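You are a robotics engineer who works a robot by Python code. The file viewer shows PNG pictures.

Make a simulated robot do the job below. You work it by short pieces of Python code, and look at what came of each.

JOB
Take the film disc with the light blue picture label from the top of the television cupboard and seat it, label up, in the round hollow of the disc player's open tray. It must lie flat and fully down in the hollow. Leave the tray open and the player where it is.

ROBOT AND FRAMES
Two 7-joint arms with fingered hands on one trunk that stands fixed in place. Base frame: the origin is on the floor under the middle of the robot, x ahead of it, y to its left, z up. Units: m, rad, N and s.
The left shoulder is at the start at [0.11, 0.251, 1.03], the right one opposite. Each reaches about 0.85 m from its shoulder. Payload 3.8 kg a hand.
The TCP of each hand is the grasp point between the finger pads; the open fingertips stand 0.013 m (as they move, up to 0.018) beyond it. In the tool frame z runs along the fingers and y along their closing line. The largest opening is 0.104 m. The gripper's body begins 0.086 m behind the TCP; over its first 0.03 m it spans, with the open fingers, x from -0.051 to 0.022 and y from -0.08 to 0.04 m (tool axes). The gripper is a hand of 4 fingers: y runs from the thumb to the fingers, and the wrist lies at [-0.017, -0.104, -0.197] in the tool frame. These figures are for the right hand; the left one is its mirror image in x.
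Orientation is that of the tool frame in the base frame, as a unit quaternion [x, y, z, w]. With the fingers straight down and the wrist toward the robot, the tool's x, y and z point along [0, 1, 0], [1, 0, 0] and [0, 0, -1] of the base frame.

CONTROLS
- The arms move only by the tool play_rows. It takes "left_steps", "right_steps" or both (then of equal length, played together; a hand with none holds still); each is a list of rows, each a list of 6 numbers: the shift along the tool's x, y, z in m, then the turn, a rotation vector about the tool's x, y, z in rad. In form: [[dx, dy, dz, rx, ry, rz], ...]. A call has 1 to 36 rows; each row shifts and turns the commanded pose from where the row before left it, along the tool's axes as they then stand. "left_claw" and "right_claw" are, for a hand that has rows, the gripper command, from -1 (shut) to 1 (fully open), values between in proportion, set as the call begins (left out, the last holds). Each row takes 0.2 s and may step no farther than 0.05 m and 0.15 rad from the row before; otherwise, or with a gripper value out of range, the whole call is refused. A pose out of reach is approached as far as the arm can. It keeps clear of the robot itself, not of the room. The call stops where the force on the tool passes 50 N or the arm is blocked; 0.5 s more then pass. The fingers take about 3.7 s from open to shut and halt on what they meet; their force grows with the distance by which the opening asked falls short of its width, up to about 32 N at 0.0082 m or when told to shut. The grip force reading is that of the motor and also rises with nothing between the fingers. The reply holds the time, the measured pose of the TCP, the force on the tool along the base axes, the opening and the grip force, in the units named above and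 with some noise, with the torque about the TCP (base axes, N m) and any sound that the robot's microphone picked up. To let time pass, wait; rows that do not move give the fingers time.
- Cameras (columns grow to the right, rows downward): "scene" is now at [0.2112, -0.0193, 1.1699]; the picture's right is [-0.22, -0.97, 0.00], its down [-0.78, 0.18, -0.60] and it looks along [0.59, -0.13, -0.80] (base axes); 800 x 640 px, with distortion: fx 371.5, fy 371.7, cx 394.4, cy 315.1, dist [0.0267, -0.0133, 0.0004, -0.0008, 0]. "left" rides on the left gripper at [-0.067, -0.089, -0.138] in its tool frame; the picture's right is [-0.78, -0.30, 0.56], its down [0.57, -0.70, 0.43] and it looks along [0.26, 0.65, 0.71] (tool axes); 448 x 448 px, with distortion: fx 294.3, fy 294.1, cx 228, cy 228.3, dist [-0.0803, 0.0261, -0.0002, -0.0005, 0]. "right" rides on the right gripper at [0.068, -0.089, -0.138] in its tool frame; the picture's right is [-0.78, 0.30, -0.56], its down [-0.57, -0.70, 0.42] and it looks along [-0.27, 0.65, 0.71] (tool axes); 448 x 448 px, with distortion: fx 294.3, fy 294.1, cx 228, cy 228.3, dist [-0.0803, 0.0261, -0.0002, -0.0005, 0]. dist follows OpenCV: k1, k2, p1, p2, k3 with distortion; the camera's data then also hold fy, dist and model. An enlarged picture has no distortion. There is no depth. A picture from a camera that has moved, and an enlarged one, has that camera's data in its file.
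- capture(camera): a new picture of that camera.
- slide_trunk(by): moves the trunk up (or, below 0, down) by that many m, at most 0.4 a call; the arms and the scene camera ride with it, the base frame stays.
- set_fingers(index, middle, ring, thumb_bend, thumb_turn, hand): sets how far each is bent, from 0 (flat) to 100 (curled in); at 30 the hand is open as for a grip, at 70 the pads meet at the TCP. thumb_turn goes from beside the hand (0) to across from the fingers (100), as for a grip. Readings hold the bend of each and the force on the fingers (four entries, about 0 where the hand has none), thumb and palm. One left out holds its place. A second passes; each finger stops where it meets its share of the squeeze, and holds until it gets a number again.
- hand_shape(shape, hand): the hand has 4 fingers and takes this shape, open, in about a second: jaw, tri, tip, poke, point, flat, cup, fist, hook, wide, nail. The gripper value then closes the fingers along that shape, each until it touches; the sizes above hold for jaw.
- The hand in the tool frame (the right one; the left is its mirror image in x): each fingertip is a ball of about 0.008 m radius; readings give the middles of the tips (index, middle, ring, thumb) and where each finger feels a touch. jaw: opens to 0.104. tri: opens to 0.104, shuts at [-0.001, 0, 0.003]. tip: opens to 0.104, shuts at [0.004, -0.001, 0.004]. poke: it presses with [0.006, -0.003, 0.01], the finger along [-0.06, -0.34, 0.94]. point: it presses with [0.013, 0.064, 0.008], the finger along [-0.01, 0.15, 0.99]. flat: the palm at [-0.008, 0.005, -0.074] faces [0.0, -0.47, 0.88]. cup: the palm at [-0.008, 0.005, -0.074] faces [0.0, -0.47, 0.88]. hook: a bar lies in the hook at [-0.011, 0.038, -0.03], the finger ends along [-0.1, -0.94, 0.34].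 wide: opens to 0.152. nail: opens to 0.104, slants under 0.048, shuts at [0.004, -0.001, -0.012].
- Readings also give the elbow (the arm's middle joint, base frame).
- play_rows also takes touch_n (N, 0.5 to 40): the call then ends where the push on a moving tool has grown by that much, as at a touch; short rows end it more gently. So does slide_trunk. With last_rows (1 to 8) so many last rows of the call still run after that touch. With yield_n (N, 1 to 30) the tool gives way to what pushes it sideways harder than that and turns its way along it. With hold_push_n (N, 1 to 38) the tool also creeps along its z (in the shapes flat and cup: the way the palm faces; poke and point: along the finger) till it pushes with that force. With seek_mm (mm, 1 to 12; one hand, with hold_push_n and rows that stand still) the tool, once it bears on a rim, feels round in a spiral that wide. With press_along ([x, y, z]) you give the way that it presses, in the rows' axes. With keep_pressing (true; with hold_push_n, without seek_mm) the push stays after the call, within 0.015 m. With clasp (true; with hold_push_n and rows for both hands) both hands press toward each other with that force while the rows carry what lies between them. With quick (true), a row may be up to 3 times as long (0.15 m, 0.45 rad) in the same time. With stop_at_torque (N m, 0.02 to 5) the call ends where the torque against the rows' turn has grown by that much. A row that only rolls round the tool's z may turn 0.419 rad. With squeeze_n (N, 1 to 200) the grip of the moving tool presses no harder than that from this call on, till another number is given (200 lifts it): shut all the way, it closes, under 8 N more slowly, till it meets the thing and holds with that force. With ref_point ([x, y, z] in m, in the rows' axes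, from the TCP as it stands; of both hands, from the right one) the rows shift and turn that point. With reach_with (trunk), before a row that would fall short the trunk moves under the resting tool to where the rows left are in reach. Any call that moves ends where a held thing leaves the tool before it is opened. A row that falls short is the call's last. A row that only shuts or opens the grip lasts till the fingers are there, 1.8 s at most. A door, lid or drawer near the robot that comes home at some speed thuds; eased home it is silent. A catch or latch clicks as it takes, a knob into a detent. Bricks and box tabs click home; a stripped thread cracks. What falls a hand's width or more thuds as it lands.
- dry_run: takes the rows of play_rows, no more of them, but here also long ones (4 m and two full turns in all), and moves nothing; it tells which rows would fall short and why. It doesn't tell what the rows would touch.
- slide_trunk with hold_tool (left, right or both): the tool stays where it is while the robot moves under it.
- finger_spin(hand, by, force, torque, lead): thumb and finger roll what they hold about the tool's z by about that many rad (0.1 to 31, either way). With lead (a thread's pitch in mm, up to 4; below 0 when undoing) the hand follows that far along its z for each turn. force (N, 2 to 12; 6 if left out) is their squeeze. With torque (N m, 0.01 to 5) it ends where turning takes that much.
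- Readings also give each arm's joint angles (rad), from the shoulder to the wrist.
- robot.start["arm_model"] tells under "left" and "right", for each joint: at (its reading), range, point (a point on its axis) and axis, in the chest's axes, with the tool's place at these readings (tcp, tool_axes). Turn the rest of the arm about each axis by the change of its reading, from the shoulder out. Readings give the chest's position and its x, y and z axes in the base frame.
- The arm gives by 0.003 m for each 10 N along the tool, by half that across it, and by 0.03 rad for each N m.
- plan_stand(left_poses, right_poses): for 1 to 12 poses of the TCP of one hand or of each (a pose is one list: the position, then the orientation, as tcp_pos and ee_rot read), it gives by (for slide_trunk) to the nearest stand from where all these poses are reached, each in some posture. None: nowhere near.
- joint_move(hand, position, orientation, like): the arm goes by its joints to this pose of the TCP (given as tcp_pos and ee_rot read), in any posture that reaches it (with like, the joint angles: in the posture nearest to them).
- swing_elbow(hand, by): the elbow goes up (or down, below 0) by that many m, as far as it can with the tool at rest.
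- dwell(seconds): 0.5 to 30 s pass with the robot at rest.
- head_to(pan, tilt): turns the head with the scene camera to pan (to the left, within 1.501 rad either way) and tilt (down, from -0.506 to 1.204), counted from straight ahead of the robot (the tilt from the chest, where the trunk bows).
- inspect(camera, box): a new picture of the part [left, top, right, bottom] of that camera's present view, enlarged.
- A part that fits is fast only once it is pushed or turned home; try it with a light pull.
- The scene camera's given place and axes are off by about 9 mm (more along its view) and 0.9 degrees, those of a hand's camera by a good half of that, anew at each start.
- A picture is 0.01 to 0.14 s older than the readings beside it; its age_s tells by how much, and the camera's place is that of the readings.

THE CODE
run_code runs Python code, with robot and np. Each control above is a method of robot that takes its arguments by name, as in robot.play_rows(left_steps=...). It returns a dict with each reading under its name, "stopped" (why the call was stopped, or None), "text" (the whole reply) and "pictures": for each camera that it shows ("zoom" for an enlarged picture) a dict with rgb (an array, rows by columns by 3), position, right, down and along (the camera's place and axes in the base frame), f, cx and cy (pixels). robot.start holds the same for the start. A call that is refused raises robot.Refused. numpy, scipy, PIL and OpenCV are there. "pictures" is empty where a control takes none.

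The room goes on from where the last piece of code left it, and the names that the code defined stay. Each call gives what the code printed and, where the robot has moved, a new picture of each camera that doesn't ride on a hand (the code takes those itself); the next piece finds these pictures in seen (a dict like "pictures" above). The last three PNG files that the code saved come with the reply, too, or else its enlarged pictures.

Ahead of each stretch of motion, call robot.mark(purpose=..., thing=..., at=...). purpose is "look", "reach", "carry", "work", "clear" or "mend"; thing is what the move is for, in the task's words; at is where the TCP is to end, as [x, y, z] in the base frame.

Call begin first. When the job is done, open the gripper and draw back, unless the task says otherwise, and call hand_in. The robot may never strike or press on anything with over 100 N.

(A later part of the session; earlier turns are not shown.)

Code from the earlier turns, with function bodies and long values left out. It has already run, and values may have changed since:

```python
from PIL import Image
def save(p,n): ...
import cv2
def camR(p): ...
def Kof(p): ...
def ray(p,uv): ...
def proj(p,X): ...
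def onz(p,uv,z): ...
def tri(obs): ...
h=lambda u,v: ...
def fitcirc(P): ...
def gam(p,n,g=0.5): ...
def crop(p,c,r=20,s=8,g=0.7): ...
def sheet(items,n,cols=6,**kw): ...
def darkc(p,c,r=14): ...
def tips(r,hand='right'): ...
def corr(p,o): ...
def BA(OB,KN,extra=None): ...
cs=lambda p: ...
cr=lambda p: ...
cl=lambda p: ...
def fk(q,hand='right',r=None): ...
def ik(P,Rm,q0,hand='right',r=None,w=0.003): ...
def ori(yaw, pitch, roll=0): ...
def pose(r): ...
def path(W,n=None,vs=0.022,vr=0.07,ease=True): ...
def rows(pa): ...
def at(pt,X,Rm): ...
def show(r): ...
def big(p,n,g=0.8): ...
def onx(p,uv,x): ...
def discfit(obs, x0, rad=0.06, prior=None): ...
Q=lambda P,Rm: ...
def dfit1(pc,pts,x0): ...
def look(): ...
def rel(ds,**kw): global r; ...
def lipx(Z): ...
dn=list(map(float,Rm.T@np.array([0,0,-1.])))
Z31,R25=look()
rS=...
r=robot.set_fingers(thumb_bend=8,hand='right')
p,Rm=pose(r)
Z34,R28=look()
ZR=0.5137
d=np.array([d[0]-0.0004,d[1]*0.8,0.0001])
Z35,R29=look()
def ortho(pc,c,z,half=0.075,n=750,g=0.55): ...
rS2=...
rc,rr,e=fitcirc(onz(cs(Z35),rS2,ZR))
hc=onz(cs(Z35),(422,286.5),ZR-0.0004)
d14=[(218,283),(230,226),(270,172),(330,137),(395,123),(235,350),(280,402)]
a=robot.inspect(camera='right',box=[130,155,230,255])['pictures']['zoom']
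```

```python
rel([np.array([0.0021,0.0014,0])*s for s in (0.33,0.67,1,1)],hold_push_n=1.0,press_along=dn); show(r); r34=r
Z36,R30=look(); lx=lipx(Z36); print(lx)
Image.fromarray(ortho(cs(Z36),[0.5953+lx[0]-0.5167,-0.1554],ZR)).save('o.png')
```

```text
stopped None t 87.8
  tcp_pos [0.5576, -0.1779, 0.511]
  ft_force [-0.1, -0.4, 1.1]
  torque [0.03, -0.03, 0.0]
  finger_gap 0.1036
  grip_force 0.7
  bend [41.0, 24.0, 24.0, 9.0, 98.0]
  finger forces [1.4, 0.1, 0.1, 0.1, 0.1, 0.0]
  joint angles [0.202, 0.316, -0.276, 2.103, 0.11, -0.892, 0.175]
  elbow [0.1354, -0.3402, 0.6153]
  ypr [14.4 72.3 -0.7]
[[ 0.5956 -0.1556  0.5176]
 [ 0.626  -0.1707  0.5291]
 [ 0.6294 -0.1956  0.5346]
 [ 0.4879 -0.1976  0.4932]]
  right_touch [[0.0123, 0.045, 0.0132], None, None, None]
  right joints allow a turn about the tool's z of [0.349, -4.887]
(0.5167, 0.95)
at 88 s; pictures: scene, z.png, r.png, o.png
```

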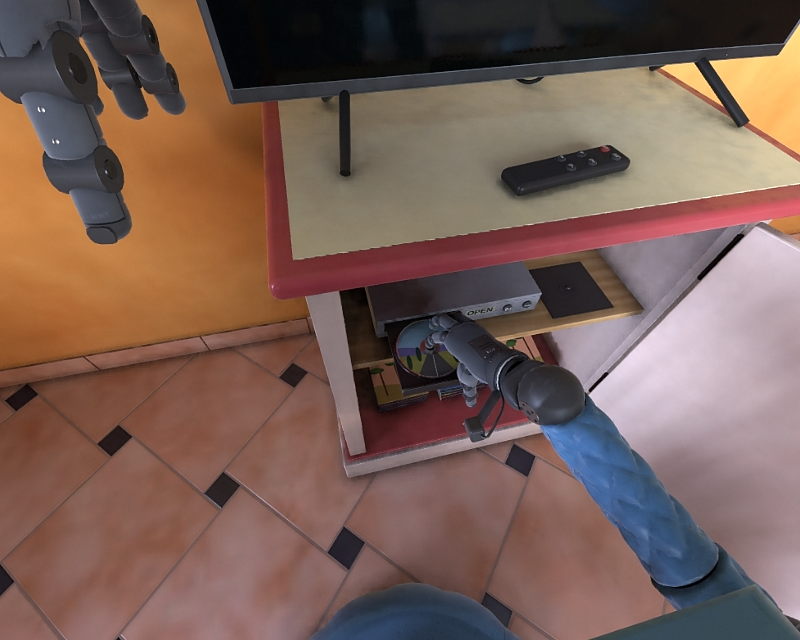

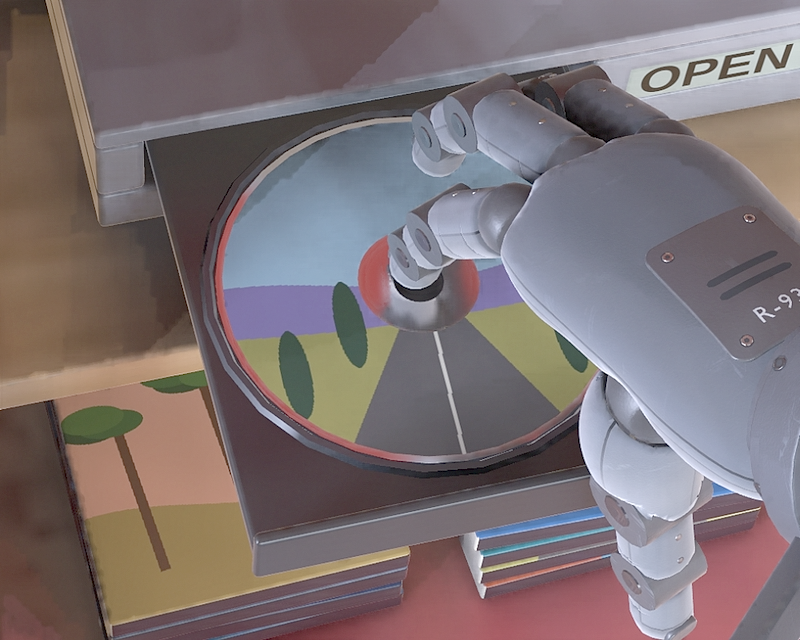

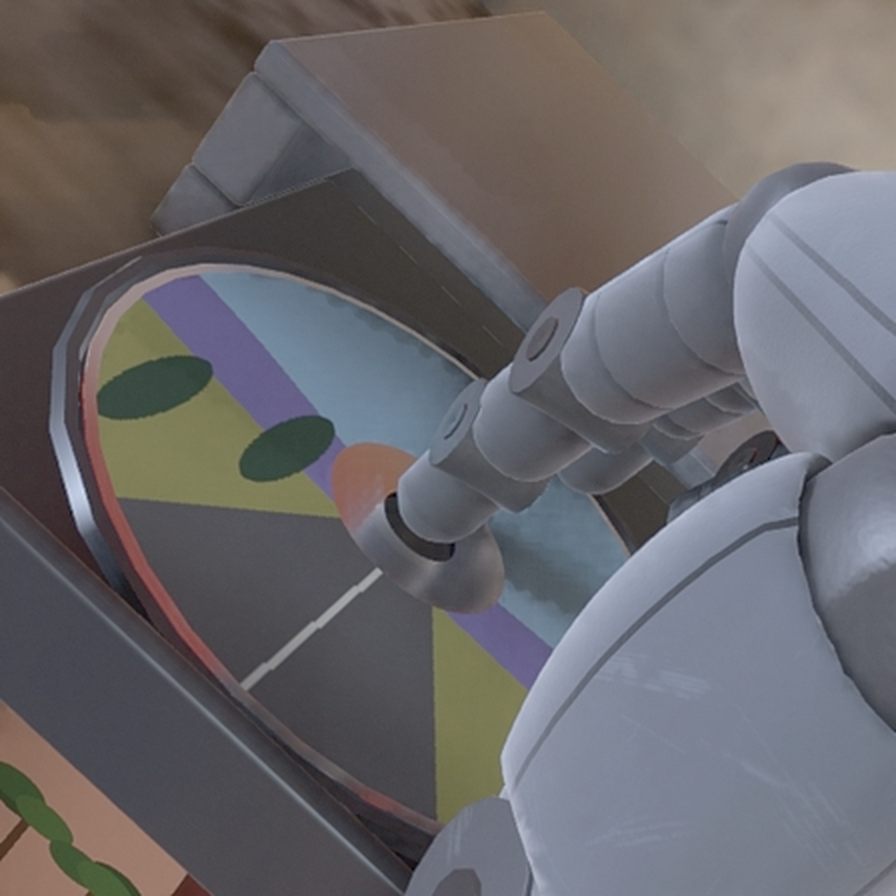

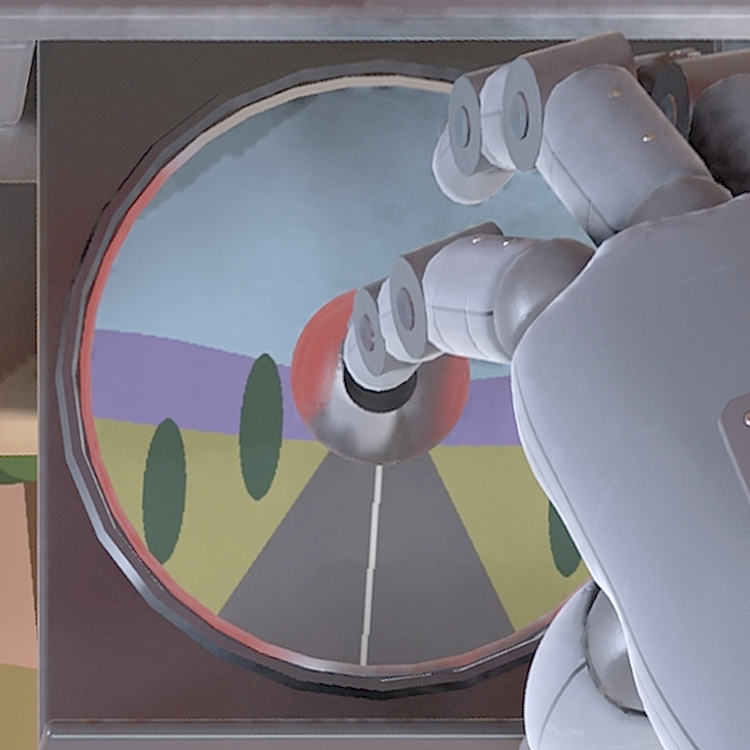

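```python
rel([(0,0.0005,0),(0,0.0009,0)],hold_push_n=1.0,press_along=dn)
p,Rm=pose(r)
robot.mark(purpose='mend',thing="disc player's open tray",at=list(map(float,p+[-0.007,0,-0.001])))
rel([(0,0,0)]*4+[np.array([-0.007,0,0])*s for s in (.15,.4,.65,.87,1)],hold_push_n=4,press_along=dn); show(r); r35=r
Z37,R31=look(); lx=lipx(Z37); print(lx)
Image.fromarray(ortho(cs(Z37),[0.5953+lx[0]-0.5167,-0.1554],ZR)).save('o.png')
```

```text
stopped None t 90.5
  tcp_pos [0.5522, -0.1764, 0.509]
  ft_force [1.2, -0.2, 3.0]
  torque [0.07, -0.14, -0.05]
  finger_gap 0.1065
  grip_force 1.7
  bend [39.0, 24.0, 24.0, 8.0, 98.0]
  finger forces [3.2, 0.0, 0.0, 0.1, 0.0, 0.1]
  joint angles [0.18, 0.311, -0.274, 2.114, 0.094, -0.88, 0.178]
  elbow [0.1242, -0.3408, 0.6179]
  ypr [13.9 71.9 -1. ]
[[ 0.5939 -0.1536  0.5176]
 [ 0.6205 -0.1694  0.5276]
 [ 0.6237 -0.1943  0.5331]
 [ 0.4824 -0.1962  0.4902]]
  right_touch [[0.0136, 0.0456, 0.0123], None, None, None]
  right joints allow a turn about the tool's z of [0.349, -5.061]
(0.5145, 0.97)
at 91 s; pictures: scene, z.png, r.png, o.png
```

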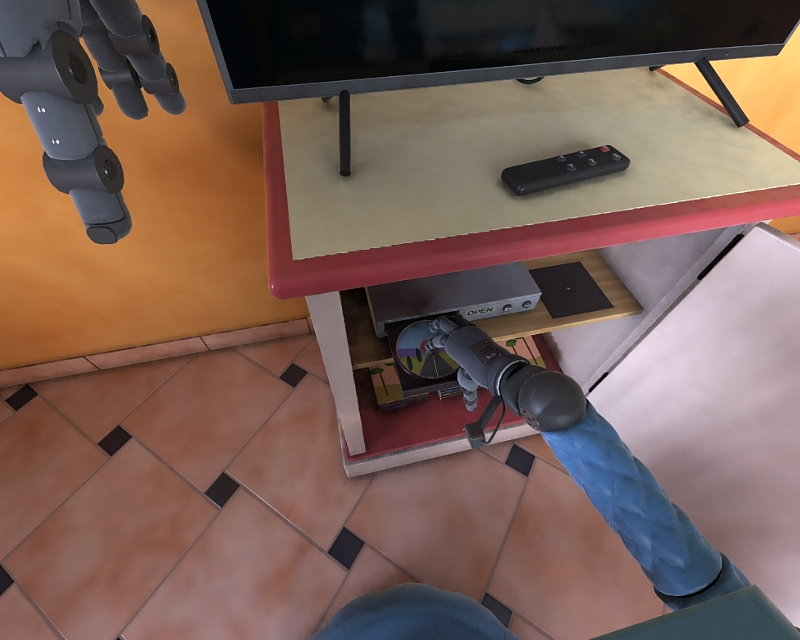

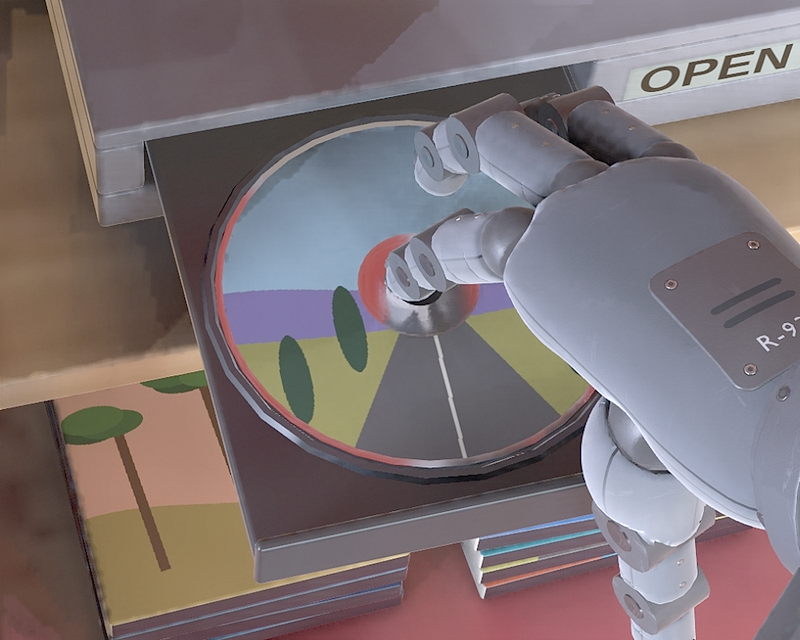

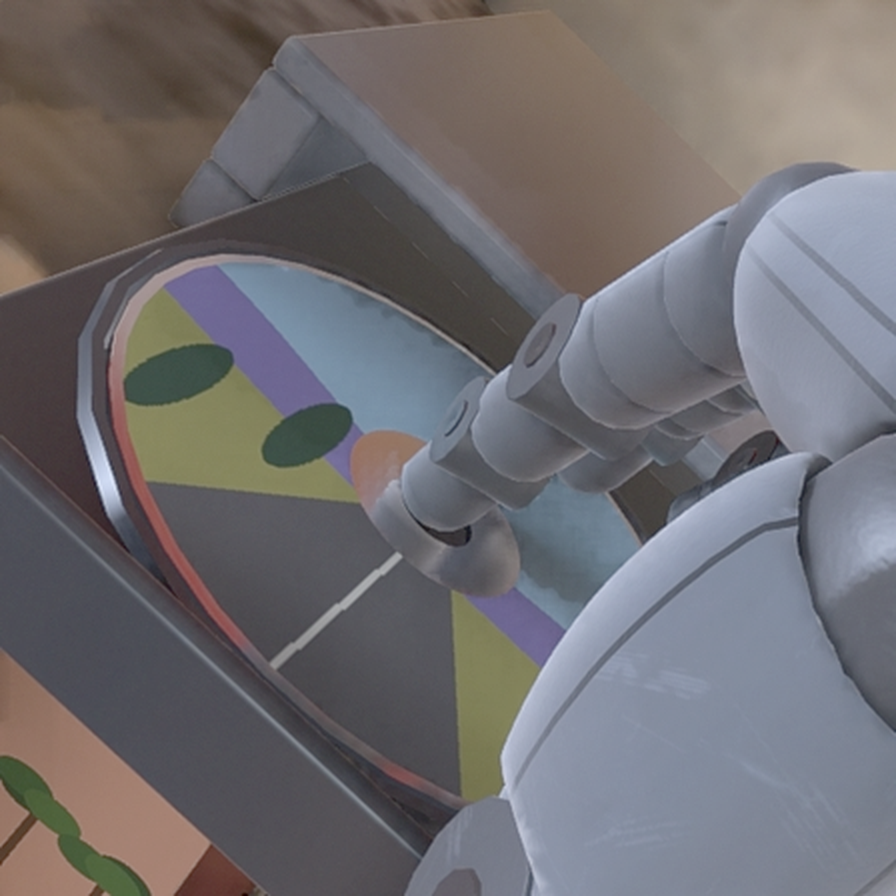

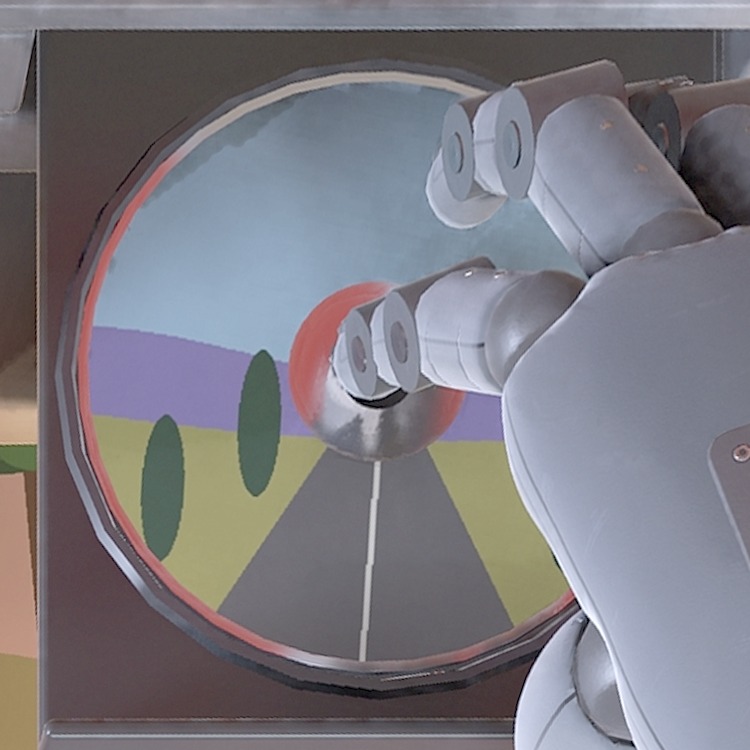

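```python
rel([(-0.0011,0,0),(-0.0022,0,0)],hold_push_n=4,press_along=dn)
p,Rm=pose(r)
robot.mark(purpose='clear',thing='film disc with the light blue picture label',at=[0.41,-0.27,0.57])
rel([(0.0015,0,0.005),(0.0015,0,0.013),(-0.001,0,0.02)]); show(r); r36=r
Z38,R32=look(); lx=lipx(Z38); print(lx)
Image.fromarray(ortho(cs(Z38),[0.5953+lx[0]-0.5167,-0.1554],ZR)).save('o.png')
```

```text
stopped None t 92.5
  tcp_pos [0.5473, -0.176, 0.5263]
  ft_force [-0.6, -1.1, 0.4]
  torque [-0.01, 0.03, 0.02]
  finger_gap 0.1039
  grip_force 0.0
  bend [39.0, 24.0, 24.0, 8.0, 98.0]
  finger forces [0.0, 0.0, 0.0, 0.0, 0.1, 0.1]
  joint angles [0.185, 0.321, -0.269, 2.175, 0.105, -0.948, 0.182]
  elbow [0.1282, -0.3452, 0.6185]
  ypr [14.4 72.3 -0.7]
[[ 0.5863 -0.155   0.5329]
 [ 0.6157 -0.1688  0.5444]
 [ 0.6191 -0.1937  0.5499]
 [ 0.4774 -0.1961  0.508 ]]
  right joints allow a turn about the tool's z of [0.349, -5.061]
(0.5132, 0.94)
at 92 s; pictures: scene, z.png, r.png, o.png
```

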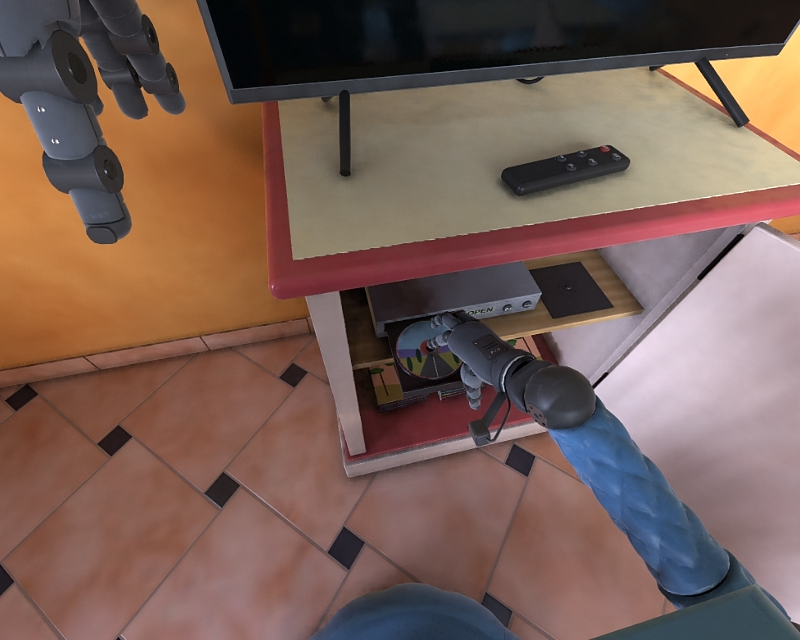

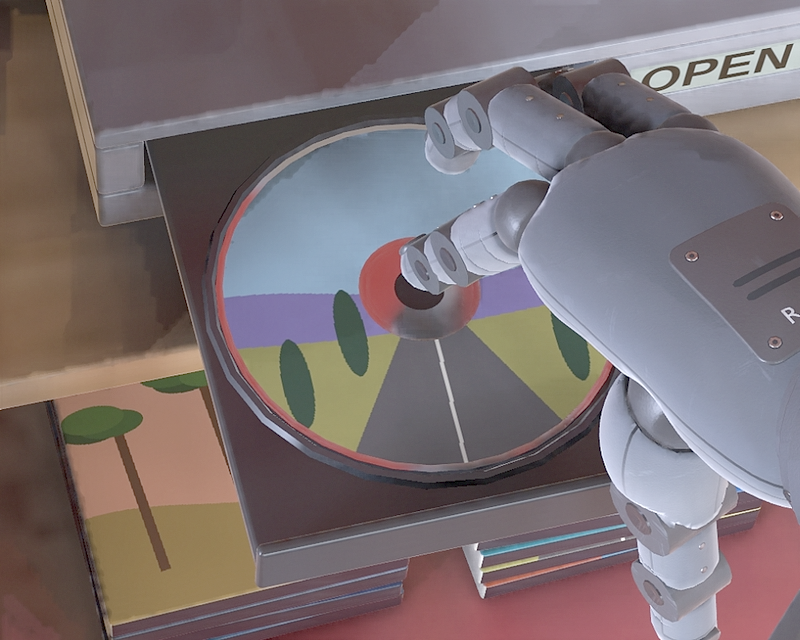

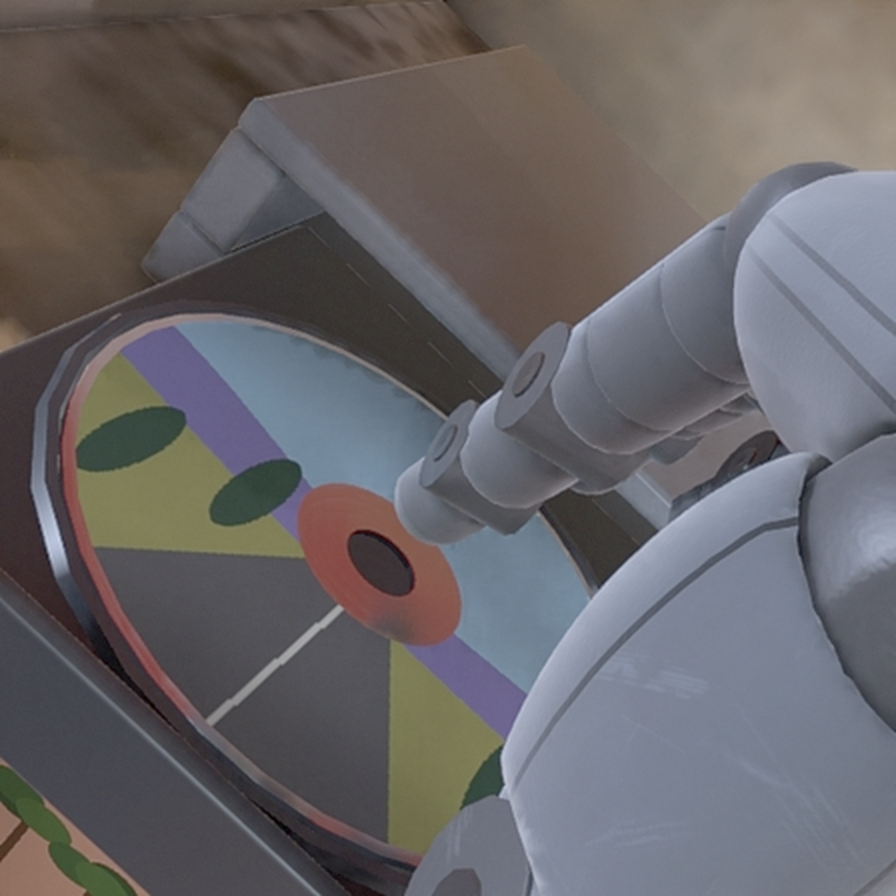

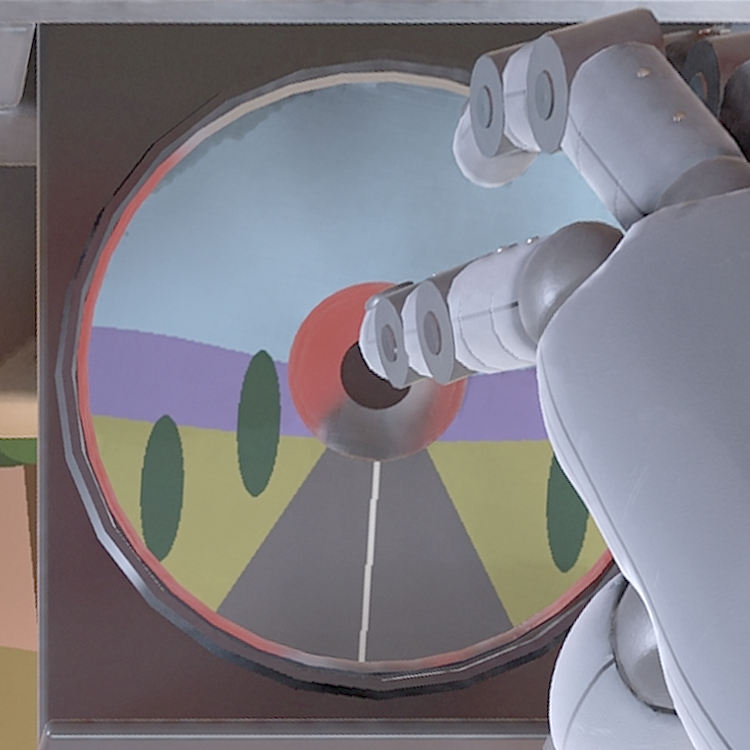

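```python
print('hole',tri([(cs(Z38),(420,289)),(cr(R32),h(381,563))]))
a=robot.inspect(camera='right',box=[120,170,220,270])['pictures']['zoom'];big(a,'rz.png',0.5)
p,Rm=pose(r)
pa=path([(p,Rm),(p+[-0.03,-0.008,0.025],ori(16,66)),(np.array([0.41,-0.26,0.565]),ori(24,40))],vs=0.02)
for pp,RR in pa: print((pp+RR@[0.011,0.045,0.006]).round(3))
dr=robot.dry_run(right_steps=rows(pa)); print(dr['text'])
if 'every row is in reach' in dr['text']:
    robot.mark(purpose='clear',thing='film disc with the light blue picture label',at=[0.41,-0.26,0.565])
    r=robot.play_rows(right_steps=rows(pa),right_claw=1); show(r)
    Z39=robot.inspect(camera='scene',box=[360,300,494,407])['pictures']['zoom']; lx=lipx(Z39); print(lx)
    Image.fromarray(ortho(cs(Z39),[0.5953+lx[0]-0.5167,-0.1554],ZR)).save('o.png')
    Z40=robot.inspect(camera='scene',box=[350,255,560,423])['pictures']['zoom'];gam(Z40,'z.png',0.7)
```

```text
hole (array([ 0.5927, -0.1565,  0.5123]), [0.0001, 0.0001])
[ 0.588 -0.154  0.534]
[ 0.582 -0.155  0.541]
[ 0.572 -0.157  0.552]
[ 0.559 -0.161  0.563]
[ 0.543 -0.166  0.569]
[ 0.525 -0.174  0.575]
[ 0.507 -0.184  0.581]
[ 0.488 -0.196  0.586]
[ 0.47  -0.209  0.59 ]
[ 0.455 -0.22   0.593]
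[ 0.444 -0.23   0.595]
[ 0.436 -0.236  0.596]
every row is in reach
right fingertips at the last pose, as now bent (base frame): [[0.437, -0.237, 0.594], [0.459, -0.251, 0.618], [0.464, -0.276, 0.62], [0.364, -0.282, 0.512]]
stopped None t 95.5
  tcp_pos [0.4115, -0.2603, 0.5669]
  ft_force [0.1, 0.3, -0.6]
  torque [0.01, 0.0, 0.0]
  finger_gap 0.0955
  grip_force 0.1
  bend [31.0, 30.0, 30.0, 36.0, 98.0]
  finger forces [0.0, 0.0, 0.0, 0.0, 0.0, 0.0]
  joint angles [-0.571, 0.632, 0.042, 2.183, 0.192, 0.346, 0.216]
  elbow [-0.0349, -0.4397, 0.7518]
  ypr [24.3 39.9  0.2]
[[ 0.4426 -0.233   0.609 ]
 [ 0.454  -0.2533  0.6096]
 [ 0.4604 -0.2767  0.6121]
 [ 0.3773 -0.2751  0.5202]]
  right joints allow a turn about the tool's z of [0.873, -1.571]
(0.5132, 0.96)
at 96 s; pictures: scene, rz.png, o.png, z.png
```

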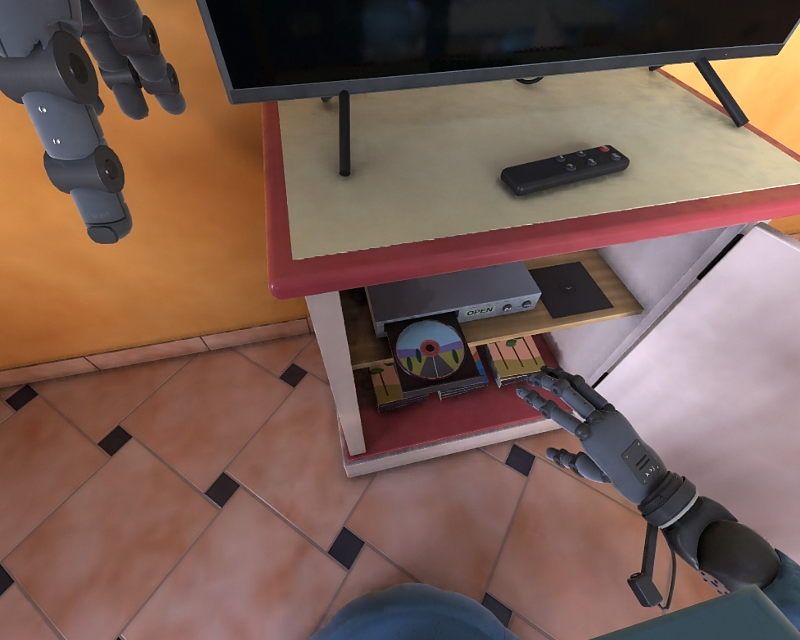

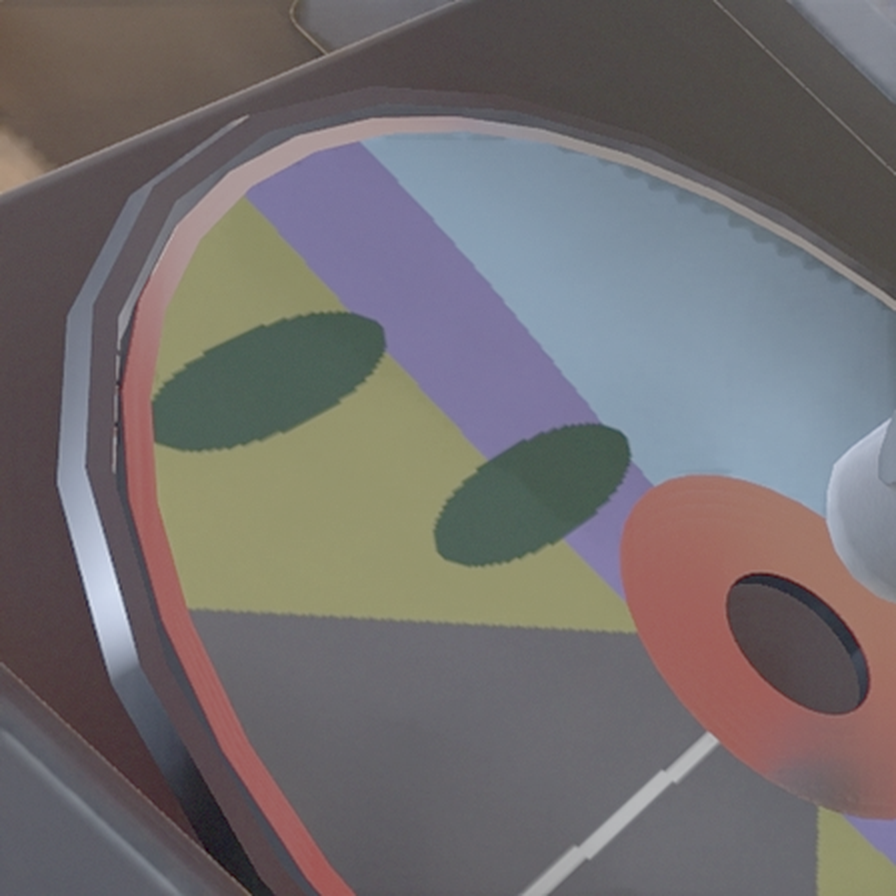

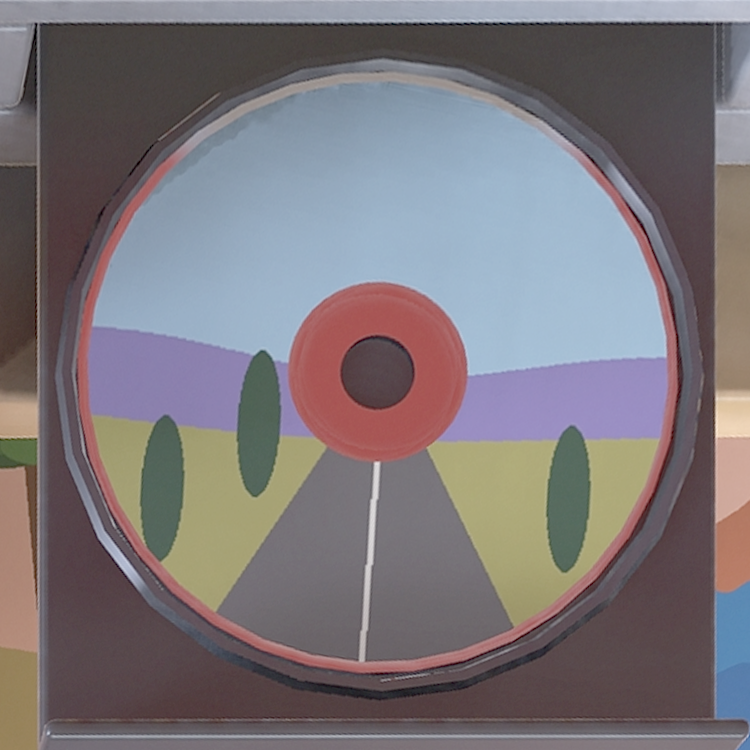

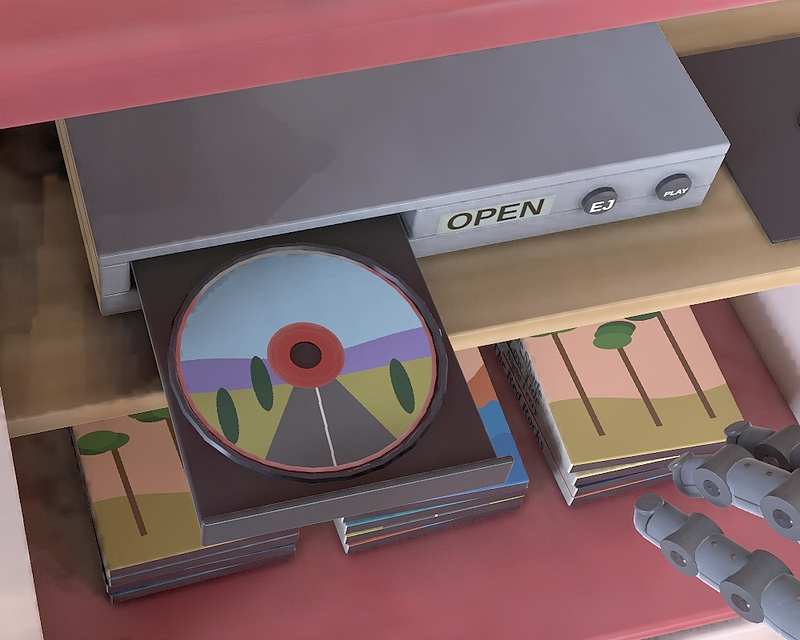

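Request:
hand_in()

```text
Handed in.
```

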